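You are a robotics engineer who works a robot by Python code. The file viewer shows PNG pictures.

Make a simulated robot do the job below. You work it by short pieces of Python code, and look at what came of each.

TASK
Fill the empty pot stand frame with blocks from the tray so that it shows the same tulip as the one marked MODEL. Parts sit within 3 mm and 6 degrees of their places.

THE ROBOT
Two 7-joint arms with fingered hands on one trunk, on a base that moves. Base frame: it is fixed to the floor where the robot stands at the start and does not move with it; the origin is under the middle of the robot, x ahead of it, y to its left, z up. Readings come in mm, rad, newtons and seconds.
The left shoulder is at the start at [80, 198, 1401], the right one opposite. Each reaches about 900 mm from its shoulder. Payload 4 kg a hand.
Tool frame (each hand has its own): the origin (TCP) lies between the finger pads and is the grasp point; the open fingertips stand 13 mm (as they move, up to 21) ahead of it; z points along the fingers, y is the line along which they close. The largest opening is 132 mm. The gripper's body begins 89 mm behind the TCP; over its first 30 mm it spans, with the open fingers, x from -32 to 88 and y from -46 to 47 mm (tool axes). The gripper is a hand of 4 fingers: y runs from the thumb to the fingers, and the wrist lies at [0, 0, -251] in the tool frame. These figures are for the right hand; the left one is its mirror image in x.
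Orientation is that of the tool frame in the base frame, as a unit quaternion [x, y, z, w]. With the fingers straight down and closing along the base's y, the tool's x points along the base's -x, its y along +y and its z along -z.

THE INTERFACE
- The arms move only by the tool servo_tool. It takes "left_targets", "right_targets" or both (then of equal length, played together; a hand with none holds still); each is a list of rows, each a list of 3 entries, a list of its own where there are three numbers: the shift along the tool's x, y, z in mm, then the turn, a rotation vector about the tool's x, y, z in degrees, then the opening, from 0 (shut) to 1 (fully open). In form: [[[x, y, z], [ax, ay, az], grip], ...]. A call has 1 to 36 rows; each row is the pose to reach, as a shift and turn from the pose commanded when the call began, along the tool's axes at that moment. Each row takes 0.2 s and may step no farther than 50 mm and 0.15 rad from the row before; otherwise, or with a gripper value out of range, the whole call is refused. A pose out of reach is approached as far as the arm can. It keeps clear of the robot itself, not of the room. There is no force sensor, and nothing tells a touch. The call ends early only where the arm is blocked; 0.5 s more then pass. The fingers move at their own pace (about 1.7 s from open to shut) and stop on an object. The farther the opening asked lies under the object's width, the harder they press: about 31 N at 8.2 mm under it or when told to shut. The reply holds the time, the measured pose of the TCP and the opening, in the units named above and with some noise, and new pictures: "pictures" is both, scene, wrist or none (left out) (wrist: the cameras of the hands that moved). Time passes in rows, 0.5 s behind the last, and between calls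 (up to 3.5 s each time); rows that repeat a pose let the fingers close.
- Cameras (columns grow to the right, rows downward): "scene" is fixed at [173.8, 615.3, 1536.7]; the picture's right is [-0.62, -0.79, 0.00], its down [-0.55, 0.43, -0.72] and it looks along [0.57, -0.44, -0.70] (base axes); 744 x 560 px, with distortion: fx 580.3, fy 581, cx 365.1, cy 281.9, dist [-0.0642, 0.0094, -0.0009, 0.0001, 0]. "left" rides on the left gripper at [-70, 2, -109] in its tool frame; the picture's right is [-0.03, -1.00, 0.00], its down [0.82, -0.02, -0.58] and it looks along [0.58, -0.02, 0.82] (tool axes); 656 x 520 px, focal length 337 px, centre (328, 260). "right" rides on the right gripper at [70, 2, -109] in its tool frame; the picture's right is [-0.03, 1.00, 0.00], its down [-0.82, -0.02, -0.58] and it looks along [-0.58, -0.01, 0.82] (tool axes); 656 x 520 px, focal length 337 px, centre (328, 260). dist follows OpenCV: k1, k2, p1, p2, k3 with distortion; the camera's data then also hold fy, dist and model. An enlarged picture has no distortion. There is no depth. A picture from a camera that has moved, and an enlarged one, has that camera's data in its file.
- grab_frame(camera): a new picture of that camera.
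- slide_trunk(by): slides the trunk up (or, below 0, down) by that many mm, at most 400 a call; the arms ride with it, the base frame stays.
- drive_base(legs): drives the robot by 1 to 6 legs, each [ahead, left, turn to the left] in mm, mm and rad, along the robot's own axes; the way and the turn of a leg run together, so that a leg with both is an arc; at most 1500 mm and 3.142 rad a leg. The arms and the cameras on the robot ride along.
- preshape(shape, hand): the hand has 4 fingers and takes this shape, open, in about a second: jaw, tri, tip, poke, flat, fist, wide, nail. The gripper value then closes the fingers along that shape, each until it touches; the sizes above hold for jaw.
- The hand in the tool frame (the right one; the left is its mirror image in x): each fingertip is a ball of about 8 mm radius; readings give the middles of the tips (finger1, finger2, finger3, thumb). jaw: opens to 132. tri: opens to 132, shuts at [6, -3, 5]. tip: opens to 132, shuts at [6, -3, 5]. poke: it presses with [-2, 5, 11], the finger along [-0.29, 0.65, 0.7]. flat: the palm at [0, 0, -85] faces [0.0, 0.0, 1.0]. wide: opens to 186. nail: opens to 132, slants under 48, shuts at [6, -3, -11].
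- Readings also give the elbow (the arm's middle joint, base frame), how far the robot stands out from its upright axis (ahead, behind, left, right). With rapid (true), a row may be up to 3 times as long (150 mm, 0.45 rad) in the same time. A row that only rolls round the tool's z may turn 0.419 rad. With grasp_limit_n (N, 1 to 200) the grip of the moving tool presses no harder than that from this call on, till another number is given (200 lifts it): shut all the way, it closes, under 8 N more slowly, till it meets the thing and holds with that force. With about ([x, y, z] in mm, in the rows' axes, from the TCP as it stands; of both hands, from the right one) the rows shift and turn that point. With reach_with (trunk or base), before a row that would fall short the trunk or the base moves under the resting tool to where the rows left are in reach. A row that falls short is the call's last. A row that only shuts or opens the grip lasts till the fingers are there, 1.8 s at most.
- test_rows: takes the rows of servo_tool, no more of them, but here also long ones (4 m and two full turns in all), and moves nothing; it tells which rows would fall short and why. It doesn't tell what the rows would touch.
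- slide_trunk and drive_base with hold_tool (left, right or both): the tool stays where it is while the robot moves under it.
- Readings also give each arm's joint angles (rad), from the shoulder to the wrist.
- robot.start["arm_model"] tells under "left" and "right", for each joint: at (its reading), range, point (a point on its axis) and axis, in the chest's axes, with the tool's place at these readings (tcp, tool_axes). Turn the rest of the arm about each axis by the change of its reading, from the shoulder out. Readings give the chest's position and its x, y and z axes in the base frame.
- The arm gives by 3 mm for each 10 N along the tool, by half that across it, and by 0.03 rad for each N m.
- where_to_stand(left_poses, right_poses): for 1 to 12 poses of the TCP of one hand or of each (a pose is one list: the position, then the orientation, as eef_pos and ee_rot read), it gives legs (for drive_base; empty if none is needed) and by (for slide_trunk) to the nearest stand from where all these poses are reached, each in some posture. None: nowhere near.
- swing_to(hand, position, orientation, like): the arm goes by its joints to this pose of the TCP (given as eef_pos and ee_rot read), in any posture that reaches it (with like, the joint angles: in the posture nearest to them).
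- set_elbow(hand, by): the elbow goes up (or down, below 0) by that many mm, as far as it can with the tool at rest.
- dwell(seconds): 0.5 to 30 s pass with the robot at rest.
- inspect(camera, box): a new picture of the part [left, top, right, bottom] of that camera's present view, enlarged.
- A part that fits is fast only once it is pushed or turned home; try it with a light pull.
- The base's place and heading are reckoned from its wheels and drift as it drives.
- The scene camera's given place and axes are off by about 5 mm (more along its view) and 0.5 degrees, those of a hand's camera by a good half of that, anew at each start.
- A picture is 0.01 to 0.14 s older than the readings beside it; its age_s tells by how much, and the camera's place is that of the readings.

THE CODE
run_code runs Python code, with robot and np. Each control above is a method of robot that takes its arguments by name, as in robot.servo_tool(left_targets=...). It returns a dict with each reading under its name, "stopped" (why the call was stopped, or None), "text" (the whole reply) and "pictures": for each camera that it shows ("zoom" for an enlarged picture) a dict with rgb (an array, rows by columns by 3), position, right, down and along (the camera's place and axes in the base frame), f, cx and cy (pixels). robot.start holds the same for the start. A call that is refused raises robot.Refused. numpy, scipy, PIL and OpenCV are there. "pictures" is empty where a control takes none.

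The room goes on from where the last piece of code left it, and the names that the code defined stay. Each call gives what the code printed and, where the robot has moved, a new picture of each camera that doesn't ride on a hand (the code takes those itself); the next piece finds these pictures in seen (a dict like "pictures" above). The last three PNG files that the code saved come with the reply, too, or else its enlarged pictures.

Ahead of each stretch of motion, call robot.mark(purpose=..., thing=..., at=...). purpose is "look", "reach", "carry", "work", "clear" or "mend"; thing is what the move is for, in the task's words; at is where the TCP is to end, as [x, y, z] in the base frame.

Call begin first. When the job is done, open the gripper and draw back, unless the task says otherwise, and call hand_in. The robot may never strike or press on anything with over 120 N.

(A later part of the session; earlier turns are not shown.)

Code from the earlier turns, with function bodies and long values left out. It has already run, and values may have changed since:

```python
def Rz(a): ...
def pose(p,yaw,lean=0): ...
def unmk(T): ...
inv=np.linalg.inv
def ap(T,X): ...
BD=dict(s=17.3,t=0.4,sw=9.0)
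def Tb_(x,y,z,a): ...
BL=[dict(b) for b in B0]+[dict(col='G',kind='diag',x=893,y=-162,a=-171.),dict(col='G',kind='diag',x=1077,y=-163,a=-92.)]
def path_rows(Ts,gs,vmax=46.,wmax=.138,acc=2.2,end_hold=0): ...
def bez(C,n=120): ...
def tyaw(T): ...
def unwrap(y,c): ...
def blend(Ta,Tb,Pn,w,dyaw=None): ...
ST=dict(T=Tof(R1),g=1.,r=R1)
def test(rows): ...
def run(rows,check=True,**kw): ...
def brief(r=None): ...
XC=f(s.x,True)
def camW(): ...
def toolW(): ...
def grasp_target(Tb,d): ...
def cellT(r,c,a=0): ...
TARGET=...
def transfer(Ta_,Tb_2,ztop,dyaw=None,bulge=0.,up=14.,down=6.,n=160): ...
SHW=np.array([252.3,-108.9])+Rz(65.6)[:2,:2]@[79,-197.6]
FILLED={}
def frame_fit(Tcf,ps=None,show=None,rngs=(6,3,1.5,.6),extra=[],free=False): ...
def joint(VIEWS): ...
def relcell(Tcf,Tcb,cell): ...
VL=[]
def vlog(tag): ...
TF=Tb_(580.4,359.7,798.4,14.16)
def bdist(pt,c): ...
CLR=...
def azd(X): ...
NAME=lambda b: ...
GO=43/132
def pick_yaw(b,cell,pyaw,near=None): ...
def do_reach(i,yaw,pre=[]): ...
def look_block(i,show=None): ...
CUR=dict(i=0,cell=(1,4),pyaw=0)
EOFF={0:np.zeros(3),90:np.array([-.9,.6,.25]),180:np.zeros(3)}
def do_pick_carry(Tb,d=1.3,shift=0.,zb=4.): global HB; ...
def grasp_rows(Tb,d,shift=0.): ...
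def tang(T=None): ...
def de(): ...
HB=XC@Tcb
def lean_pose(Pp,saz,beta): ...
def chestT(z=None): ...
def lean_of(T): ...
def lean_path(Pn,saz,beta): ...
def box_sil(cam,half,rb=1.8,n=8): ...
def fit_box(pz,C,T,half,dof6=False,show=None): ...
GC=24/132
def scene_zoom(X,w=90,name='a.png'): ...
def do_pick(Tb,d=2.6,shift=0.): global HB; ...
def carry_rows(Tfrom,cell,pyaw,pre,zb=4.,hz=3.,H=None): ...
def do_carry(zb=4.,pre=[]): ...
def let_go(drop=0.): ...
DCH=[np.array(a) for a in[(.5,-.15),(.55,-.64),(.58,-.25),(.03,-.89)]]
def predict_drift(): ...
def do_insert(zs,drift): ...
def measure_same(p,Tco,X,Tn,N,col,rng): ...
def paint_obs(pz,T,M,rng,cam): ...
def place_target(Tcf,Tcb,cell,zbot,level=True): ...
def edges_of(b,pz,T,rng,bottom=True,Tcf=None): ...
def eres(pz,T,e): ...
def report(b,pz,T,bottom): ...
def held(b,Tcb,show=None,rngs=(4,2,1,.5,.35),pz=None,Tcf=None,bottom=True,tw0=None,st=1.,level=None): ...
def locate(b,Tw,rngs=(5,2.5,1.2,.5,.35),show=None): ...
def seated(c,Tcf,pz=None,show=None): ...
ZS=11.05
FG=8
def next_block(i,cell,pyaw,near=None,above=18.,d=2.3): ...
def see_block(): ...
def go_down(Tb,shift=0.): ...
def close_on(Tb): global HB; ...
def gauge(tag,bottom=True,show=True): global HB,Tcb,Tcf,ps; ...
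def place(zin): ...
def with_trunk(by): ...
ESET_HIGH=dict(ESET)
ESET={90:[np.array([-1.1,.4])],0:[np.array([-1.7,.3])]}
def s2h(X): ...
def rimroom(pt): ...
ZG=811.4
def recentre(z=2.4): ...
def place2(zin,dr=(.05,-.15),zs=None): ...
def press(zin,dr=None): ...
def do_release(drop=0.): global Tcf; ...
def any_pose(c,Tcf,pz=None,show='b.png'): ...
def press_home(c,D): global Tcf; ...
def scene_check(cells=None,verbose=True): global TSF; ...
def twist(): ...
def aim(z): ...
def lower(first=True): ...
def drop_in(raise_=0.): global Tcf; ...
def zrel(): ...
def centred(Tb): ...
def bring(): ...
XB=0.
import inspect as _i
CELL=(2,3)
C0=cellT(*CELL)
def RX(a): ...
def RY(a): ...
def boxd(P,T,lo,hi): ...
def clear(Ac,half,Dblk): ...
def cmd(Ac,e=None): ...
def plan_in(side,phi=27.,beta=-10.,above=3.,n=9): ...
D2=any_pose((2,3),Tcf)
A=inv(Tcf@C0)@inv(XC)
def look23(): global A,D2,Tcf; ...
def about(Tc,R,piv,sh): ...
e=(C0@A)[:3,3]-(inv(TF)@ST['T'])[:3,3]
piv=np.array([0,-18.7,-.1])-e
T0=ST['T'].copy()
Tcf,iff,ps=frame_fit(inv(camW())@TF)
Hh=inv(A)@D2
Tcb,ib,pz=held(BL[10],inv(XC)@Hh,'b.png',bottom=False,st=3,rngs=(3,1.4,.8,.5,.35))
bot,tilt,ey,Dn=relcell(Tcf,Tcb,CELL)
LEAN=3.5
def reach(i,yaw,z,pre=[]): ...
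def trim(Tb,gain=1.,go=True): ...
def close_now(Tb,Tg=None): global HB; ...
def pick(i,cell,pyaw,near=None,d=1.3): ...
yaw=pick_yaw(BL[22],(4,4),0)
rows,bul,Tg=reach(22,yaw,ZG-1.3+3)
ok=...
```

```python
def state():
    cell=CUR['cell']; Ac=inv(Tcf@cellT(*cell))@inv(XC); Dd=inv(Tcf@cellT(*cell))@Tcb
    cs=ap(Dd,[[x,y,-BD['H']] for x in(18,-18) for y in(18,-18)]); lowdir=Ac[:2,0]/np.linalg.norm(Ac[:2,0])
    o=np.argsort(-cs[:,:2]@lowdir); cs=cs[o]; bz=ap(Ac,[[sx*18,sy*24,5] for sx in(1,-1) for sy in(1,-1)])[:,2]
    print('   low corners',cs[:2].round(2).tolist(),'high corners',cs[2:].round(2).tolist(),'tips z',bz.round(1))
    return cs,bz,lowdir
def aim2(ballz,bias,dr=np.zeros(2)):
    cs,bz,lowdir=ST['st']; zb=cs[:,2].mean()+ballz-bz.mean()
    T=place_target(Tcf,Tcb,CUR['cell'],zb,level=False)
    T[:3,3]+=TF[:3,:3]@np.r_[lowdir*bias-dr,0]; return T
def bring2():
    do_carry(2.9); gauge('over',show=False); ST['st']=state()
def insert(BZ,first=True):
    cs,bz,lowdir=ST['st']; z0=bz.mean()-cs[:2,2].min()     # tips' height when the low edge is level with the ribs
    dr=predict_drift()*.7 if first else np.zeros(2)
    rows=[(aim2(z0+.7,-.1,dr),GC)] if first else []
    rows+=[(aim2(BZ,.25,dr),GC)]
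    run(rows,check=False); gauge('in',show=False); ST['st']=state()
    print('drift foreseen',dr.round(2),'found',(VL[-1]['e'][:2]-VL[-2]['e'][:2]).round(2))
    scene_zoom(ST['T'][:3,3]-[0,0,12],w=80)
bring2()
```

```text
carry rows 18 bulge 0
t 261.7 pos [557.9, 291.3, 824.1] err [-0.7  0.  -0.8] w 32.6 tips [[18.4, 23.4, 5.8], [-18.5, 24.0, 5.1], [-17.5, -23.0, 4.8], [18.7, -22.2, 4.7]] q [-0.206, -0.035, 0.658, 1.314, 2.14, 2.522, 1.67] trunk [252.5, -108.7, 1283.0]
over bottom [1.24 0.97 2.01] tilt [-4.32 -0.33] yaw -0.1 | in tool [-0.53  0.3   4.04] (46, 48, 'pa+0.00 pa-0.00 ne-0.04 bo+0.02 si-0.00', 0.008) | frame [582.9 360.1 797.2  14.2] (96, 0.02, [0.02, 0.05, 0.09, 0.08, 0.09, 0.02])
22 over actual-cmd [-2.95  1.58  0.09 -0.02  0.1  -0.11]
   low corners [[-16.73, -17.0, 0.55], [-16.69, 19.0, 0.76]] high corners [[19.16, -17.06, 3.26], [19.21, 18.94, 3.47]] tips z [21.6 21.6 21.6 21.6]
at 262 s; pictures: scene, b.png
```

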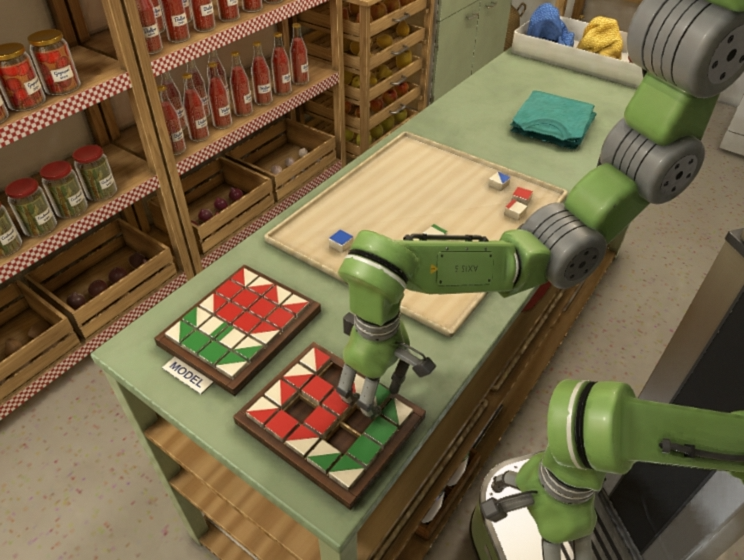

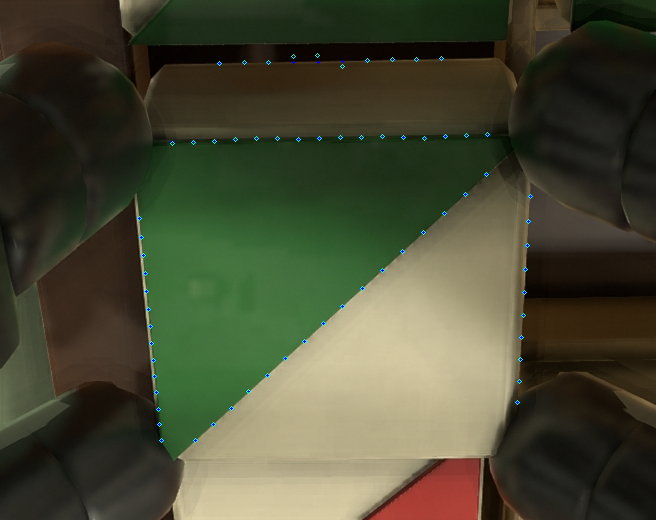

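```python
insert(18.0); brief()
```

```text
in bottom [-0.08 -0.52 -0.6 ] tilt [-4.   -0.42] yaw 0.01 | in tool [-0.45  0.11  3.9 ] (46, 48, 'pa-0.00 pa+0.00 ne-0.05 si+0.02', 0.008) | frame [581.1 359.5 798.2  14.2] (96, 0.019, [0.02, 0.06, 0.11, 0.08, 0.1, 0.03])
22 in actual-cmd [-2.22  0.78  0.95 -0.    0.22 -0.19]
   low corners [[-18.03, -18.52, -1.98], [-18.05, 17.48, -1.72]] high corners [[17.89, -18.51, 0.53], [17.86, 17.49, 0.79]] tips z [18.9 18.9 18.8 18.8]
drift foreseen [ 0.38 -0.45] found [ 0.74 -0.81]
t 262.6 pos [556.1, 289.4, 822.2] err [-0.8 -0.9  0.9] w 32.9 tips [[18.0, 23.3, 5.3], [-17.4, 23.0, 5.4], [-17.5, -23.0, 4.8], [18.7, -22.2, 4.7]] q [-0.206, -0.037, 0.649, 1.321, 2.15, 2.512, 1.679] trunk [252.4, -109.1, 1283.1]
at 264 s; pictures: scene, b.png, a.png
```

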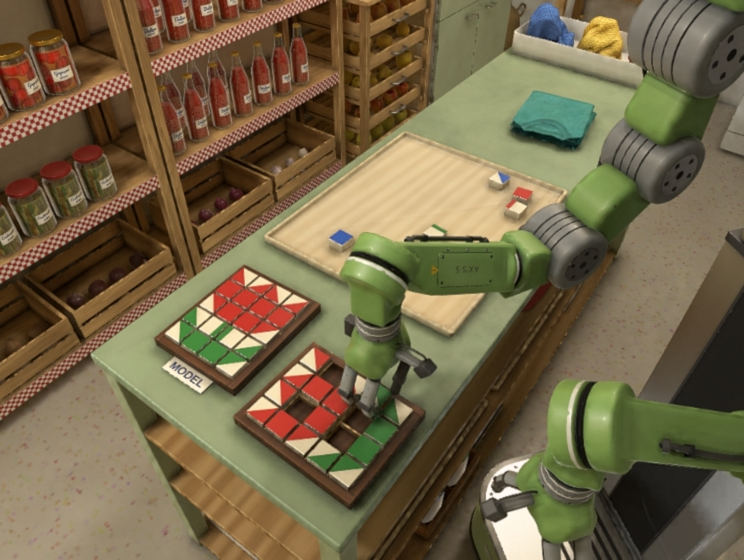

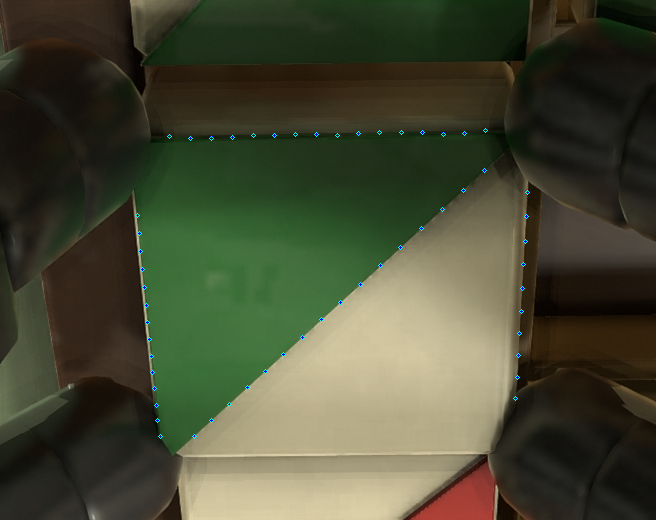

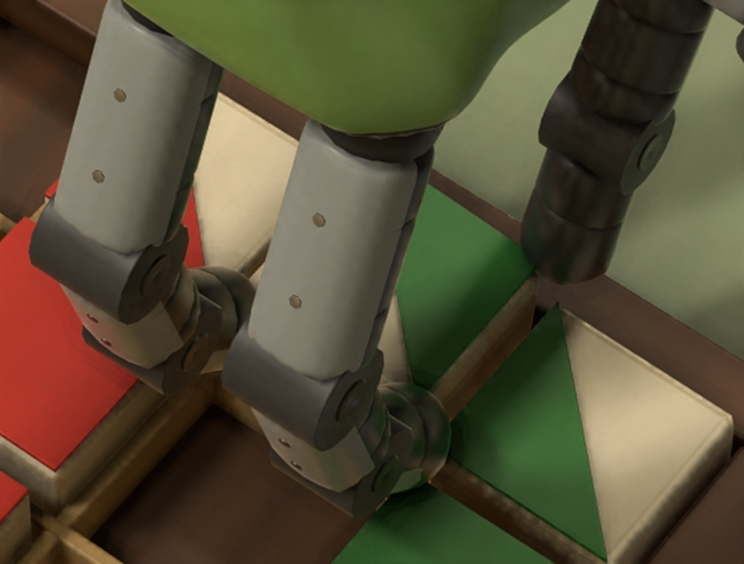

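```python
def let_go(gain=.85):
    """last centring and release in one call"""
    global Tcf
    i,cell=CUR['i'],CUR['cell']; cs,bz,lowdir=ST['st']; side=np.array([-lowdir[1],lowdir[0]])
    assert cs[:2,2].max()<-.45
    mid=cs[:,:2].mean(0); dl=max(0,.3-mid@lowdir); dsd=-(cs[2:,:2].mean(0)@side)
    sh=(lowdir*dl*(dl>.15)+side*dsd*(abs(dsd)>.25))*gain; T=ST['T'].copy(); T[:3,3]+=TF[:3,:3]@np.r_[sh,0]; print('shift',sh.round(2))
    rows=[(T,GC)]*2 if np.abs(sh).max()>0 else []
    robot.mark(purpose='clear',thing=NAME(BL[i]),at=T[:3,3].round(1).tolist())
    run(rows+[(T,GO),(T,GO)],check=False); FILLED[cell]=i
    Tcf,iff,ps=frame_fit(inv(camW())@TF); scene_zoom(ST['T'][:3,3]-[0,0,12],w=80)
    D=any_pose(cell,Tcf); flat=abs(D[2,3]-ZS)<1.2 and np.abs(np.degrees(D[:2,2])).max()<3
    print('flat' if flat else 'NOT FLAT'); return D,flat
D,flat=let_go(); brief()
```

```text
shift [-0.18  0.49]
(48, 48, 'pa+0.00 pa+0.00 ne+0.02 si-0.00', 0.011) top middle [-0.19  0.2  10.83] normal tilt [1.3 1.6] yaw -0.2
[[17.9, 18.1, 9.9], [17.8, -17.8, 10.9], [-18.1, 18.2, 10.7], [-18.2, -17.7, 11.7], [17.4, 17.6, -10.8], [17.3, -18.4, -9.8], [-18.6, 17.7, -9.9], [-18.7, -18.3, -9.0]]
flat
t 265.6 pos [555.7, 289.5, 822.6] err [-0.9 -1.2  1.3] w 42.0 tips [[18.5, 28.9, 3.4], [-18.3, 28.2, 5.0], [-18.0, -29.0, 4.7], [18.0, -28.7, 5.1]] q [-0.206, -0.037, 0.649, 1.323, 2.15, 2.512, 1.679] trunk [252.9, -107.9, 1283.8]
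at 266 s; pictures: scene, a.png, b.png
```

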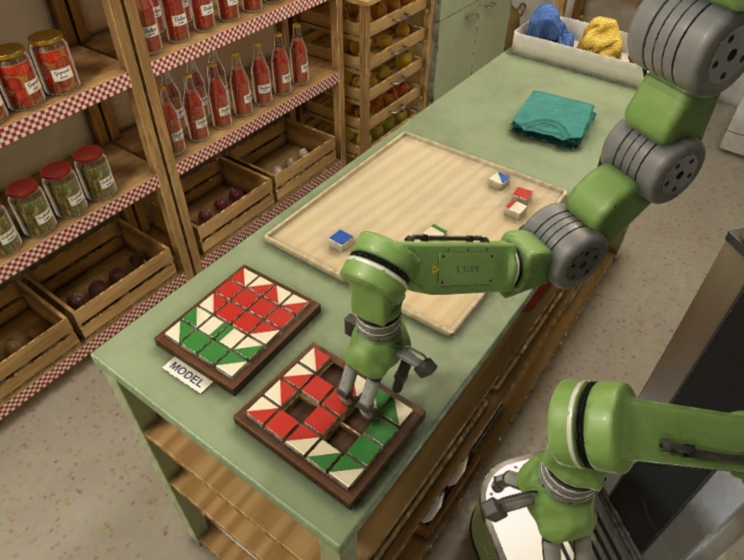

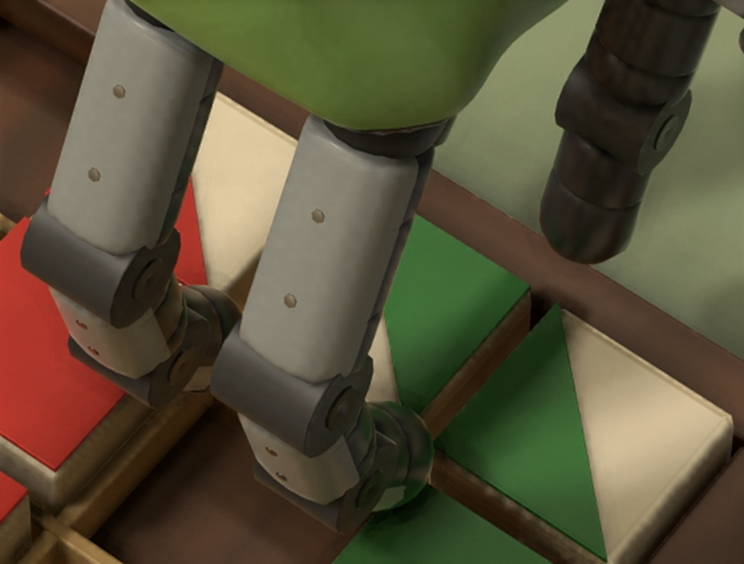

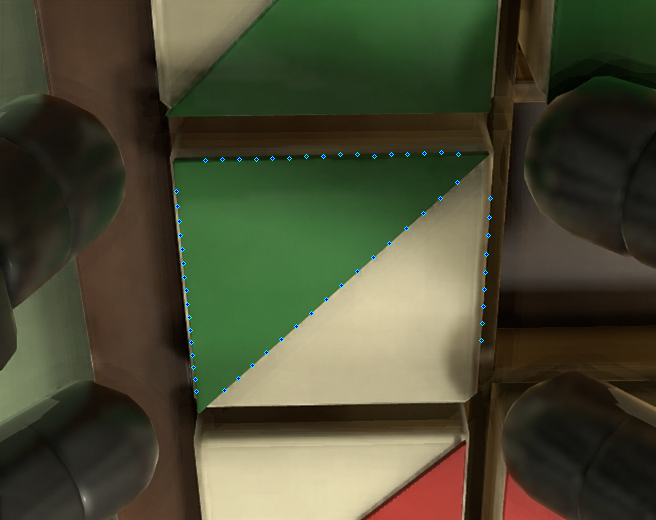

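```python
ESET[0]+= [np.array([-2.5,1.15]),np.array([-2.22,.78])]; DCH.append(np.array([.74,-.81])); EOFF[0]=np.array([-2.0,1.4,.4])
pick(1,(2,2),0,near=0,d=1.45); bring2()
```

```text
pick yaw 0.8 room (36.3, 19) rows 11 bulge 0
block 1 in tool [0.2  0.17 6.16] turn -0.35 cmd-map [-0.6  0.1] z 811.5 64 64 0.007
block 1 in tool [-0.71  0.18  2.12] turn 0.07 cmd-map [0.1 0.3] z 812.6 64 64 0.009
last trim with the closing [0.59 0.19 1.1 ]
gripped: width 33.1 tips [22.7 24.4 23.2 23.8] 4.6 in tool [ 0.34 -0.03  3.32] [-0.45 -0.26  0.56] (57, 64, 'pa-0.01 pa+0.01 ne-0.01 pa-0.01 bo+0.07', 0.008) top at the pairs 4.45 2.15
carry rows 13 bulge 0
t 274.6 pos [614.9, 388.1, 824.3] err [-2.  -0.  -0.5] w 33.6 tips [[17.2, 22.7, 5.0], [-17.7, 24.4, 4.3], [-17.6, -23.2, 5.0], [17.6, -23.8, 4.0]] q [-0.138, 0.478, 0.307, 1.018, 2.32, 2.271, 1.796] trunk [253.1, -106.3, 1284.0]
over bottom [ 1.07 -0.62  1.93] tilt [-4.43  0.16] yaw 0.11 | in tool [0.27 0.01 3.39] (61, 64, 'pa-0.00 sa+0.01 ne+0.03 pa-0.00 bo+0.00', 0.014) | frame [582.  359.4 799.   14.2] (99, 0.012, [0.09, 0.05, 0.04, 0.04, 0.05, 0.03])
1 over actual-cmd [-2.59  0.81 -0.57 -0.13  0.02 -0.01]
   low corners [[-16.91, 17.34, 0.48], [-16.84, -18.66, 0.59]] high corners [[18.98, 17.42, 3.26], [19.05, -18.58, 3.37]] tips z [20.8 20.9 20.8 20.9]
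at 275 s; pictures: scene, c.png, b.png
```

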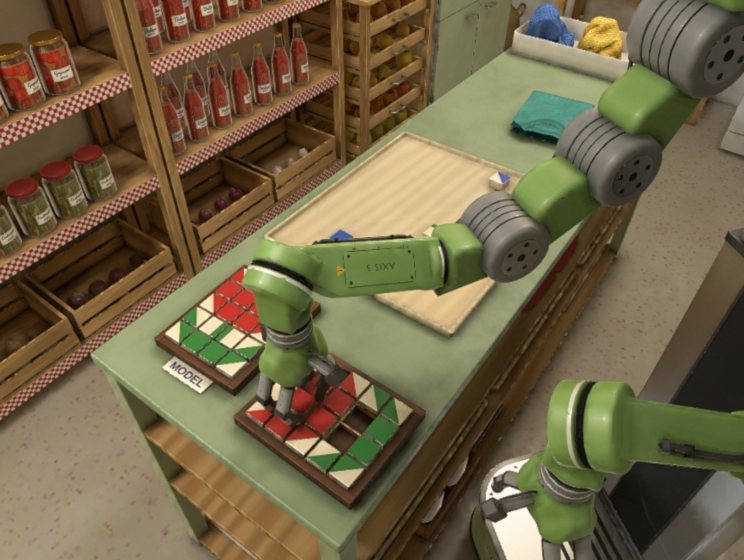

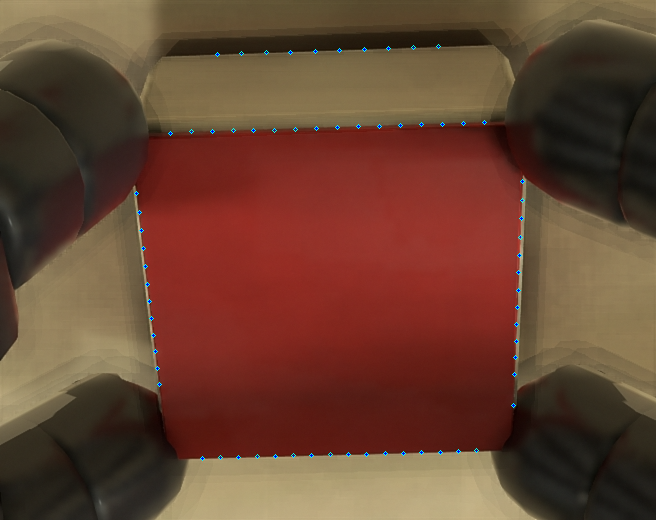

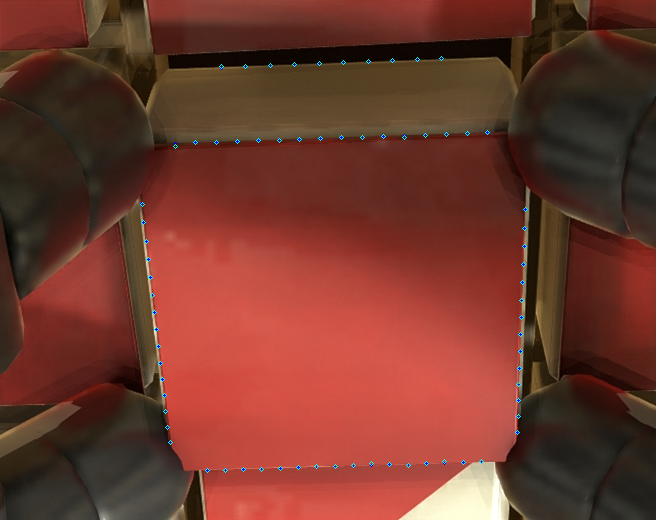

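```python
insert(18.1); brief()
```

```text
in bottom [0.49 0.23 1.19] tilt [-4.57  0.02] yaw 0.15 | in tool [ 0.27 -0.02  3.34] (60, 64, 'pa-0.00 sa+0.01 ne+0.03 pa-0.00', 0.013) | frame [582.4 360.8 797.8  14.2] (99, 0.011, [0.1, 0.04, 0.03, 0.04, 0.05, 0.03])
1 in actual-cmd [-1.63  0.81  1.4  -0.16  0.01  0.11]
   low corners [[-17.5, 18.18, -0.26], [-17.41, -17.82, -0.23]] high corners [[18.39, 18.27, 2.62], [18.48, -17.73, 2.64]] tips z [20.  20.1 20.  20.1]
drift foreseen [ 0.27 -0.2 ] found [ 0.97 -0.01]
t 275.2 pos [615.5, 389.2, 824.1] err [0.3 0.7 2. ] w 33.8 tips [[17.2, 22.7, 5.0], [-18.3, 22.9, 5.1], [-17.6, -23.2, 5.0], [17.6, -23.8, 4.0]] q [-0.14, 0.483, 0.302, 1.016, 2.323, 2.262, 1.803] trunk [252.9, -106.5, 1284.1]
at 275 s; pictures: scene, b.png, a.png
```

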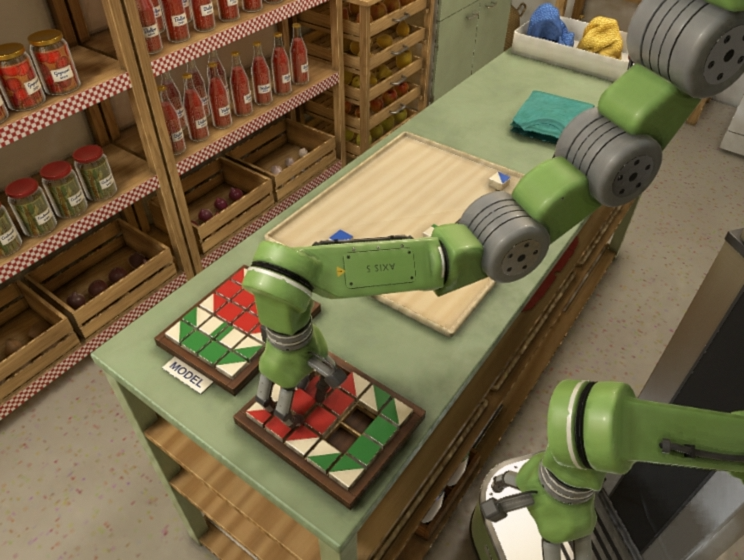

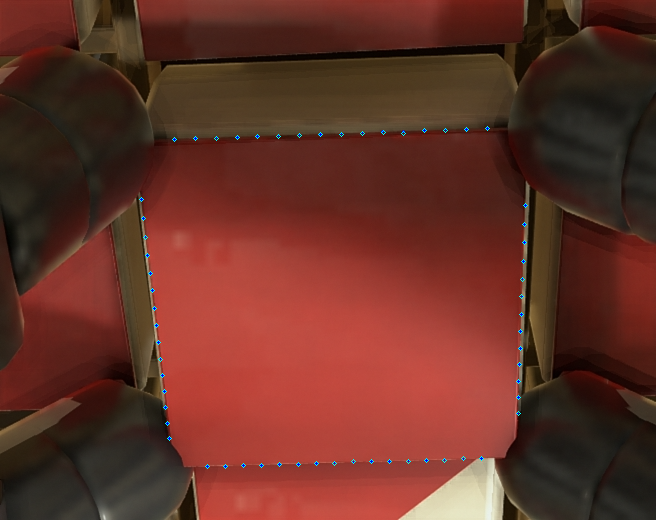

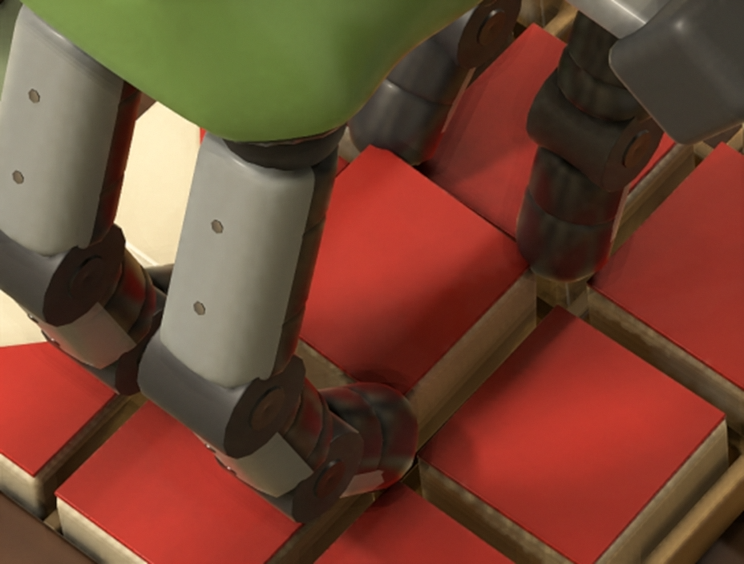

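```python
T=aim2(18.6,.15); print((inv(TF)@T)[:3,3]-(inv(TF)@ST['T'])[:3,3])
run([(T,GC)],check=False); gauge('in',show=False); ST['st']=state(); brief()
```

```text
[-0.64066643 -0.21715535 -1.46503733]
in bottom [0.35 0.27 1.16] tilt [-4.86 -0.09] yaw 0.13 | in tool [ 0.28 -0.05  3.29] (60, 64, 'pa-0.00 sa+0.01 ne+0.02 pa-0.00', 0.017) | frame [581.9 359.5 796.5  14.2] (99, 0.015, [0.1, 0.04, 0.03, 0.04, 0.05, 0.03])
1 in actual-cmd [-1.24  1.05  2.78 -0.04 -0.14  0.26]
   low corners [[-17.63, 18.23, -0.34], [-17.55, -17.77, -0.4]] high corners [[18.24, 18.31, 2.71], [18.32, -17.69, 2.66]] tips z [19.9 19.9 20.  20. ]
t 275.6 pos [615.3, 389.2, 824.0] err [0.7 1.  3.4] w 33.4 tips [[17.2, 22.7, 5.0], [-18.3, 22.9, 5.1], [-17.6, -23.2, 5.0], [17.6, -23.8, 4.0]] q [-0.141, 0.48, 0.302, 1.019, 2.325, 2.258, 1.806] trunk [253.0, -106.8, 1284.1]
at 276 s; pictures: scene, b.png
```

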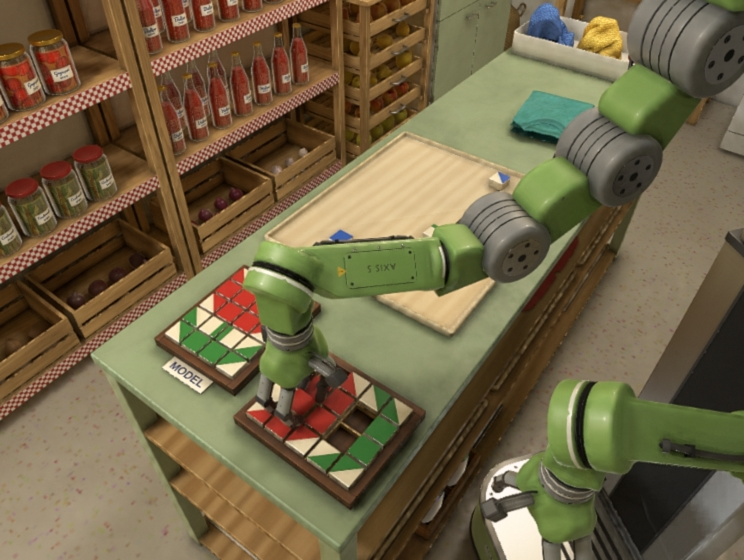

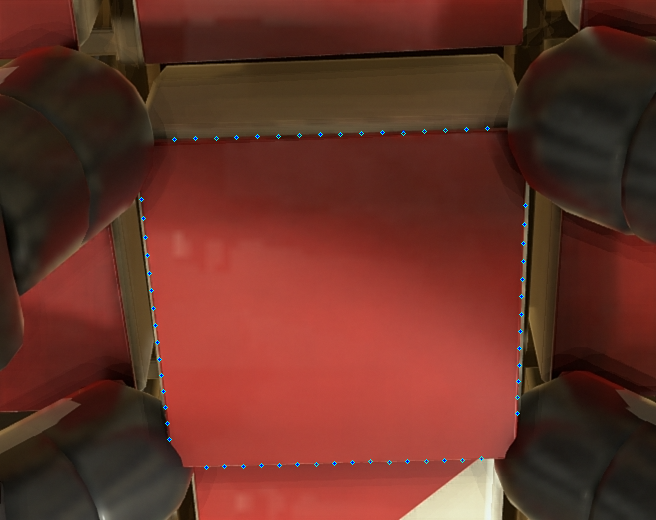

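```python
T=ST['T'].copy(); T[:3,3]+=TF[:3,:3]@np.array([-.25,-.1,1.8])
run([(T,GC)],check=False); gauge('in',show=False); ST['st']=state(); brief()
```

```text
in bottom [ 0.04 -0.33  1.08] tilt [-4.98 -0.1 ] yaw 0.1 | in tool [ 0.28 -0.09  3.3 ] (61, 64, 'pa-0.00 sa+0.02 ne+0.05 pa-0.00', 0.008) | frame [582.2 359.5 797.9  14.3] (99, 0.011, [0.1, 0.04, 0.03, 0.04, 0.05, 0.03])
1 in actual-cmd [-1.32  0.6   0.89 -0.09 -0.05  0.23]
   low corners [[-17.92, 17.64, -0.46], [-17.86, -18.36, -0.52]] high corners [[17.94, 17.7, 2.67], [18.01, -18.3, 2.61]] tips z [19.8 19.9 19.9 19.9]
t 276.1 pos [613.9, 387.8, 823.6] err [-0.5 -0.2  1.2] w 33.4 tips [[17.2, 22.7, 5.0], [-18.3, 22.9, 5.1], [-17.6, -23.2, 5.0], [17.6, -23.8, 4.0]] q [-0.14, 0.476, 0.304, 1.021, 2.321, 2.264, 1.801] trunk [253.0, -106.4, 1283.9]
at 276 s; pictures: scene, b.png
```

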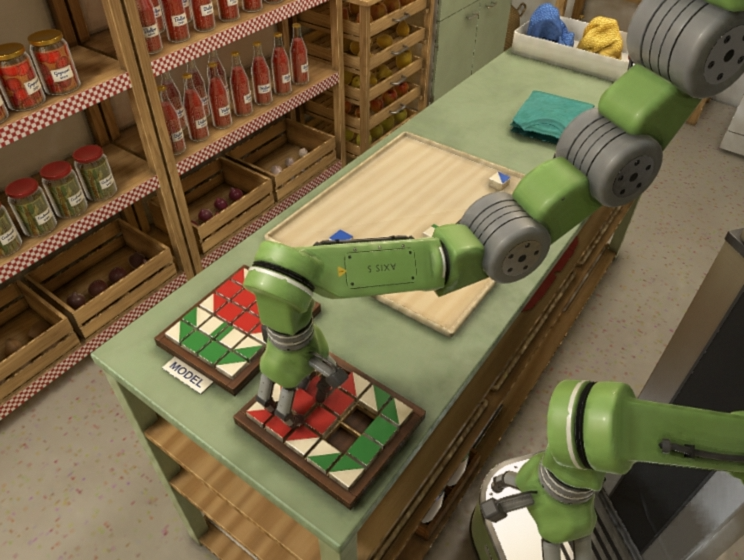

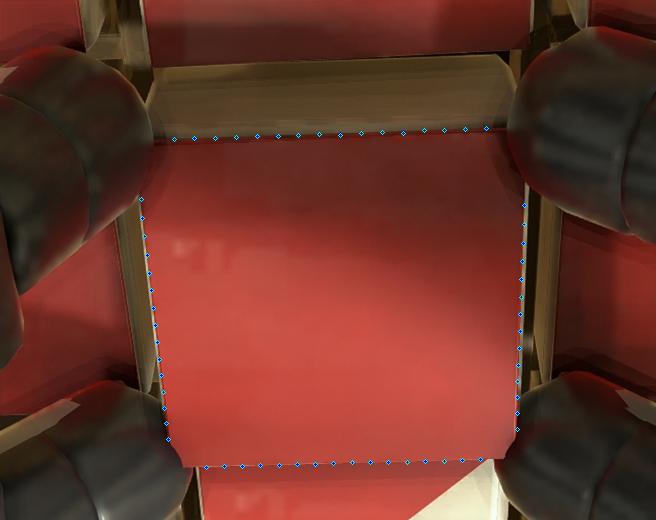

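```python
D,flat=let_go(1.1); brief()
```

```text
shift [-0.38  0.  ]
(64, 64, 'ne-0.00 pa+0.00 pa+0.00 pa-0.00', 0.012) top middle [-0.32 -0.4  11.23] normal tilt [0.1 0. ] yaw -0.0
[[17.7, 17.6, 11.2], [17.7, -18.4, 11.2], [-18.3, 17.6, 11.2], [-18.3, -18.4, 11.3], [17.7, 17.6, -9.5], [17.6, -18.4, -9.5], [-18.3, 17.6, -9.5], [-18.4, -18.4, -9.4]]
flat
t 278.1 pos [613.4, 387.6, 823.5] err [-0.6 -0.3  1.1] w 43.2 tips [[17.6, 29.6, 3.4], [-17.9, 29.7, 4.3], [-18.1, -29.8, 5.2], [17.6, -28.3, 4.2]] q [-0.141, 0.476, 0.304, 1.021, 2.323, 2.264, 1.801] trunk [252.9, -106.7, 1284.0]
at 278 s; pictures: scene, a.png, b.png
```

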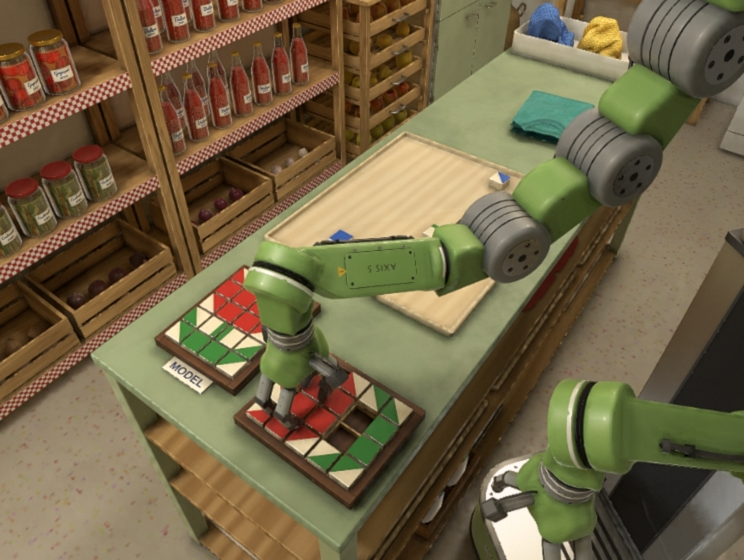

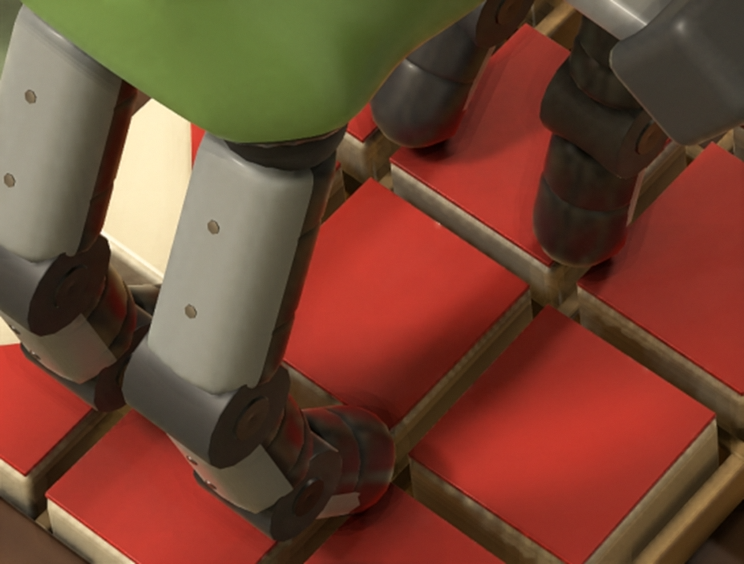

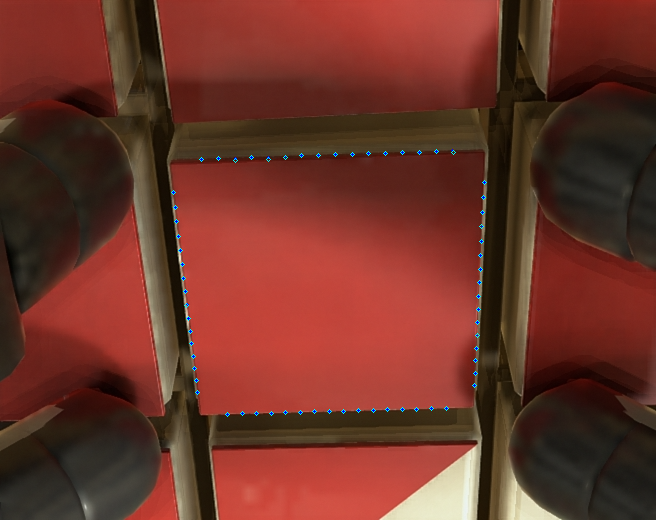

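```python
LEAN=4.3
_state=state
def state():
    cs,bz,lowdir=_state(); return cs,bz,np.round(lowdir)
_transfer=transfer
def transfer(Ta_,Tb_2,ztop,dyaw=None,bulge=0.,up=14.,down=6.,n=160):
    a=Ta_[:3,3]; b=Tb_2[:3,3]
    if a[2]<880: return _transfer(Ta_,Tb_2,ztop,dyaw,bulge,up,down,n)
    L=np.linalg.norm((b-a)[:2]); e=(b-a)[:2]/L; nrm=np.array([-e[1],e[0]]); nrm*=np.sign(nrm@((a+b)[:2]/2-SHW))
    prof=np.vstack([np.linspace([0,a[2]],[L-40,850],n-40)[:-1],bez([[L-40,850],[L,850-40*(a[2]-850)/(L-40)],[L,b[2]+down]],30)[:-1],np.linspace([L,b[2]+down],[L,b[2]],10)])
    w=prof[:,0]/L; Pn=np.c_[a[:2]+np.outer(prof[:,0],e)+np.outer(4*w*(1-w)*bulge,nrm),prof[:,1]]
    return blend(Ta_,Tb_2,Pn,w,dyaw),w,np.interp(L-prof[:,0],[0,25],[20,47])
src=_i.getsource(close_now).replace('max(lo,hi)<5.4','max(lo,hi)<6.'); exec(src)
robot.mark(purpose='clear',thing=NAME(BL[1]),at=(ST['T'][:3,3]+[0,0,114]).round(1).tolist())
with_trunk(114)
ZG=811.8; EOFF[90]=np.array([-1.0,.6,.1]); EOFF[0]=np.array([-1.7,.9,-.1]); ESET={k:list(v) for k,v in ESET_HIGH.items()}
yaw=pick_yaw(BL[8],(2,4),0,-68); rows,bul,Tg=reach(8,yaw,ZG-1.15+3); print(yaw,len(rows),bul)
print(np.array([T[:3,3] for T,_ in rows]).round(0).tolist())
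print({k:{j:round(float(v),1) for j,v in CLR[8,k].items() if not BL[j].get('gone')} for k in(0,1)})
```

```text
trunk 1284.0 -> 1397.4
t 280.0 pos [614.0, 386.7, 934.6] err [ 0.  -1.2 -1.8] w 43.3 tips [[18.1, 28.6, 4.5], [-17.9, 29.7, 4.3], [-18.1, -29.8, 5.2], [17.3, -28.8, 4.9]] q [-0.141, 0.471, 0.314, 1.012, 2.323, 2.262, 1.803] trunk [252.0, -107.0, 1397.4]
-67.90126155175767 19 0
[[616.0, 377.0, 935.0], [624.0, 344.0, 931.0], [634.0, 300.0, 925.0], [644.0, 256.0, 919.0], [654.0, 212.0, 913.0], [664.0, 168.0, 907.0], [674.0, 124.0, 901.0], [684.0, 80.0, 895.0], [694.0, 36.0, 889.0], [704.0, -7.0, 883.0], [714.0, -51.0, 878.0], [723.0, -95.0, 872.0], [733.0, -139.0, 866.0], [743.0, -183.0, 860.0], [753.0, -227.0, 854.0], [763.0, -271.0, 847.0], [769.0, -295.0, 833.0], [769.0, -296.0, 818.0], [769.0, -296.0, 814.0]]
{0: {7: -0.3, 14: 198.2, 16: 176.3, 19: 228.8, 20: 354.0, 21: 18.9}, 1: {7: 12.4, 14: 209.5, 16: 182.7, 19: 236.8, 20: 356.0, 21: 11.0}}
at 280 s; pictures: scene
```

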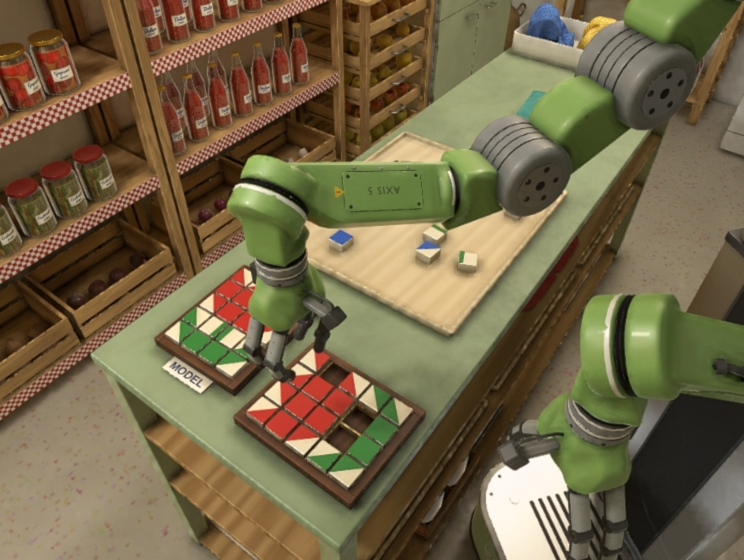

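```python
pick(8,(2,4),0,near=-68,d=1.15); bring2()
```

```text
pick yaw -67.9 room (11.0, 21) rows 19 bulge 0
block 8 in tool [-1.38  0.86  5.64] turn -0.41 cmd-map [ 1.2 -0.6] z 812.6 64 64 0.007
block 8 in tool [-0.53  0.29  4.51] turn 0.14 cmd-map [ 1.4 -0.6] z 811.6 64 64 0.006
last trim with the closing [ 0.33 -0.07 -0.98]
gripped: width 34.1 tips [23.1 22.5 24.2 23.4] 4.5 in tool [-0.02 -0.36  2.67] [-0.39 -0.48 -1.2 ] (60, 64, 'pa-0.01 pa+0.01 ne+0.06 pa-0.01 bo+0.03', 0.007) top at the pairs 4.15 1.2
carry rows 20 bulge 0
t 291.8 pos [635.8, 309.8, 824.3] err [ 0.2 -1.4 -0.4] w 34.0 tips [[18.4, 23.1, 4.7], [-18.0, 22.5, 4.8], [-18.9, -24.2, 4.3], [18.0, -22.8, 3.4]] q [-0.049, 0.274, 0.197, 1.136, 2.498, 1.963, 1.857] trunk [253.0, -107.8, 1397.7]
over bottom [ 1.62 -0.11  2.86] tilt [-5.52 -0.56] yaw -0.22 | in tool [-0.4  -0.09  2.98] (61, 64, 'pa-0.00 sa+0.01 ne+0.02 pa-0.00 bo-0.00', 0.016) | frame [582.5 359.5 798.1  14.2] (90, 0.015, [0.12, 0.03, 0.08, 0.05, 0.06, 0.02])
8 over actual-cmd [-2.44  0.32  0.07 -0.18  0.01 -0.06]
   low corners [[-16.37, -18.03, 0.95], [-16.23, 17.97, 1.31]] high corners [[19.47, -18.2, 4.42], [19.6, 17.8, 4.78]] tips z [21.3 21.4 21.3 21.4]
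at 292 s; pictures: scene, c.png, b.png
```

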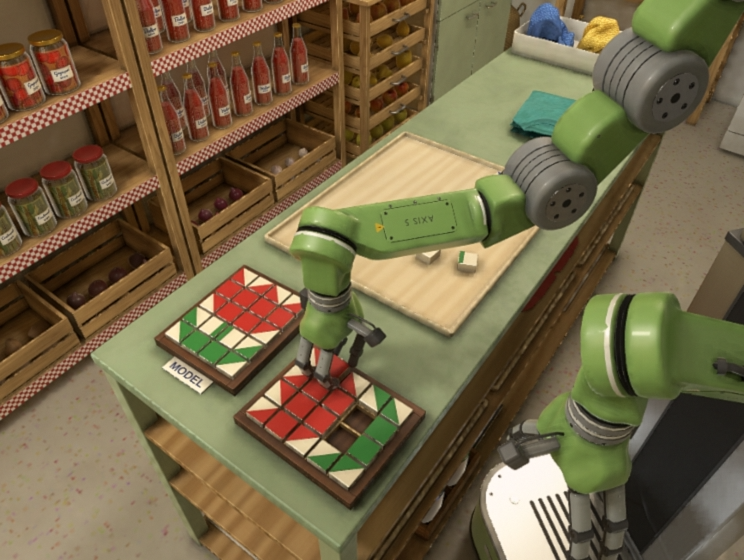

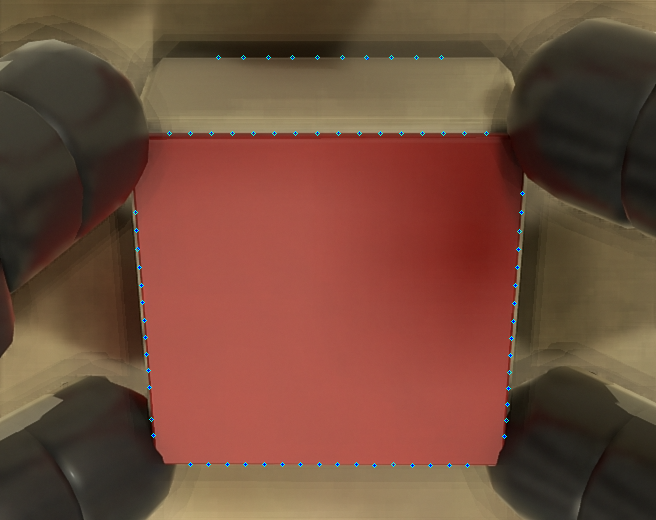

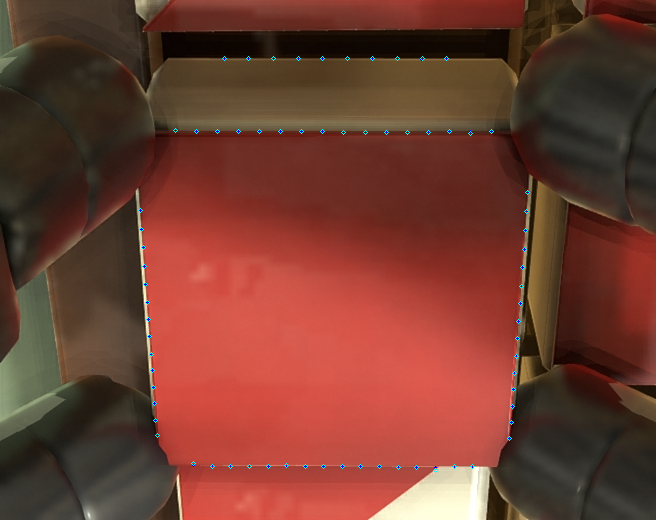

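```python
def aim3(ballz,pitch,bx,by,dr=np.zeros(2)):
    cell=CUR['cell']; Ac=inv(Tcf@cellT(*cell))@inv(XC); bot,tilt,ey,Dd=relcell(Tcf,Tcb,cell)
    Rc=RX(pitch)@Rz(-ey); M=np.eye(4); M[:3,:3]=Rc; M[:3,3]=np.array([bx-dr[0],by-dr[1],0])-Rc@bot
    bz=ap(M@Ac,[[sx*18,sy*24,5] for sx in(1,-1) for sy in(1,-1)])[:,2]; M[2,3]+=ballz-np.sort(bz)[2:].mean()
    print('foreseen corners',ap(M@Dd,[[x,y,-BD['H']] for x in(18,-18) for y in(18,-18)]).round(2).tolist())
    return ST['T']@inv(Ac)@M@Ac
dr=np.array([.45,-.2])
rows=[(aim3(22.3,1.8,.3,.05,dr),GC),(aim3(19.7,3.,-.25,-.1,dr),GC)]
run(rows); gauge('in',show=False); ST['st']=state(); brief()
```

```text
foreseen corners [[-18.07, 18.31, 2.17], [17.77, 18.16, 5.64], [-18.07, -17.66, 0.67], [17.77, -17.81, 4.14]]
foreseen corners [[-18.62, 18.17, -0.54], [17.22, 17.96, 2.93], [-18.62, -17.76, -2.78], [17.22, -17.97, 0.68]]
in bottom [-0.46 -0.33  0.49] tilt [-5.91 -3.16] yaw 0.2 | in tool [-0.41 -0.07  3.06] (59, 64, 'pa-0.00 sa+0.01 ne+0.04 pa-0.00', 0.012) | frame [581.8 358.7 798.1  14.1] (95, 0.017, [0.14, 0.03, 0.07, 0.04, 0.06, 0.02])
8 in actual-cmd [-2.36  0.01  0.57 -0.41  0.02  0.13]
   low corners [[-18.3, -18.27, -2.36], [-18.42, 17.68, -0.38]] high corners [[17.51, -18.35, 1.35], [17.38, 17.6, 3.34]] tips z [20.1 17.9 20.1 17.9]
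t 292.5 pos [632.3, 308.5, 822.5] err [-1.3 -1.1  0.7] w 34.0 tips [[18.4, 23.1, 4.7], [-18.0, 22.5, 4.8], [-18.9, -24.2, 4.3], [18.0, -22.8, 3.4]] q [-0.037, 0.232, 0.199, 1.185, 2.548, 1.92, 1.861] trunk [253.0, -108.2, 1397.7]
at 292 s; pictures: scene, b.png
```

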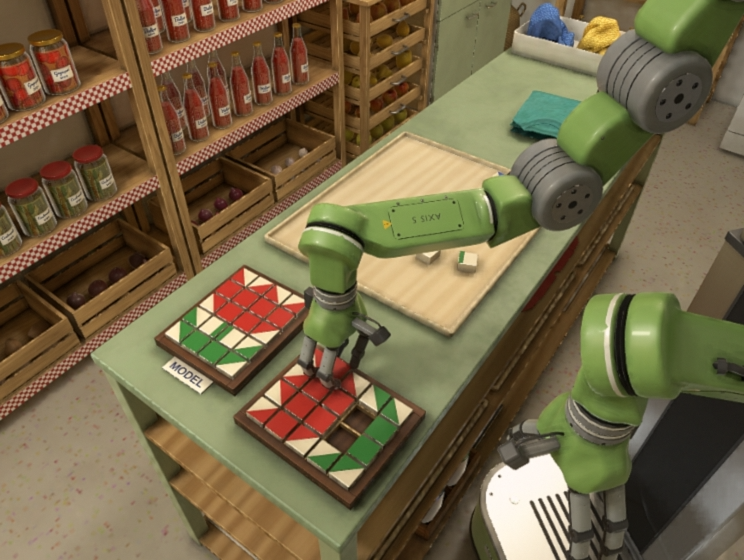

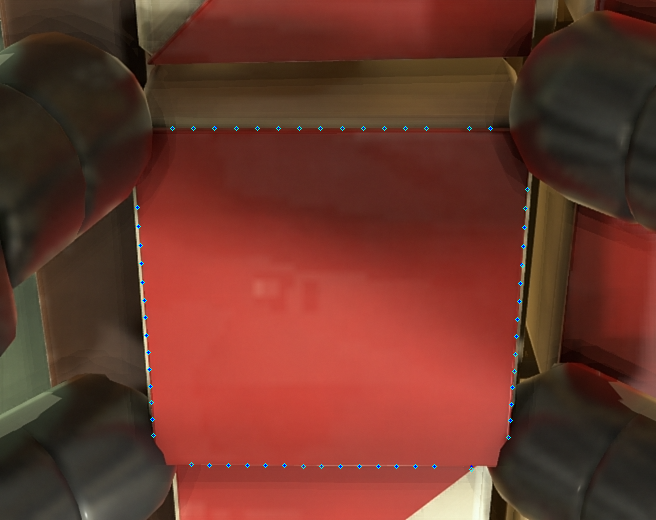

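```python
D,flat=drop_in(); brief()
print(TARGET[(4,2)],TARGET[(4,3)],[ (i,c,p,round(pick_yaw(BL[i],c,p),1)) for i in(16,14) for c in((4,2),(4,3)) for p in(0,90)])
print({i:{k:min((round(float(v),1),j) for j,v in CLR[i,k].items() if not BL[j].get('gone')) for k in(0,1)} for i in(16,14)})
```

```text
(64, 64, 'ne+0.14 pa-0.01 pa-0.01 pa+0.01', 0.014) top middle [-3.69  0.06 15.32] normal tilt [-18.1   0.1] yaw -1.6
[[13.8, 17.6, 21.1], [12.9, -18.4, 20.9], [-20.3, 18.5, 9.7], [-21.2, -17.5, 9.5], [20.4, 17.5, 1.5], [19.5, -18.5, 1.3], [-13.7, 18.5, -9.9], [-14.7, -17.5, -10.1]]
NOT FLAT
t 294.0 pos [632.7, 308.3, 822.2] err [-0.9 -1.3  0.4] w 41.5 tips [[17.0, 28.6, 5.6], [-18.2, 28.3, 4.6], [-17.6, -27.2, 4.3], [17.2, -27.7, 5.1]] q [-0.035, 0.232, 0.199, 1.185, 2.552, 1.92, 1.859] trunk [252.9, -107.9, 1397.7]
('G', 'stripe', -90) ('G', 'stripe', 90) [(16, (4, 2), 0, np.float64(9.4)), (16, (4, 2), 90, np.float64(99.4)), (16, (4, 3), 0, np.float64(189.4)), (16, (4, 3), 90, np.float64(-80.6)), (14, (4, 2), 0, np.float64(129.7)), (14, (4, 2), 90, np.float64(219.7)), (14, (4, 3), 0, np.float64(-50.3)), (14, (4, 3), 90, np.float64(39.7))]
{16: {0: (10.9, 19), 1: (0.3, 19)}, 14: {0: (29.7, 19), 1: (17.0, 19)}}
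at 294 s; pictures: scene, a.png, b.png
```

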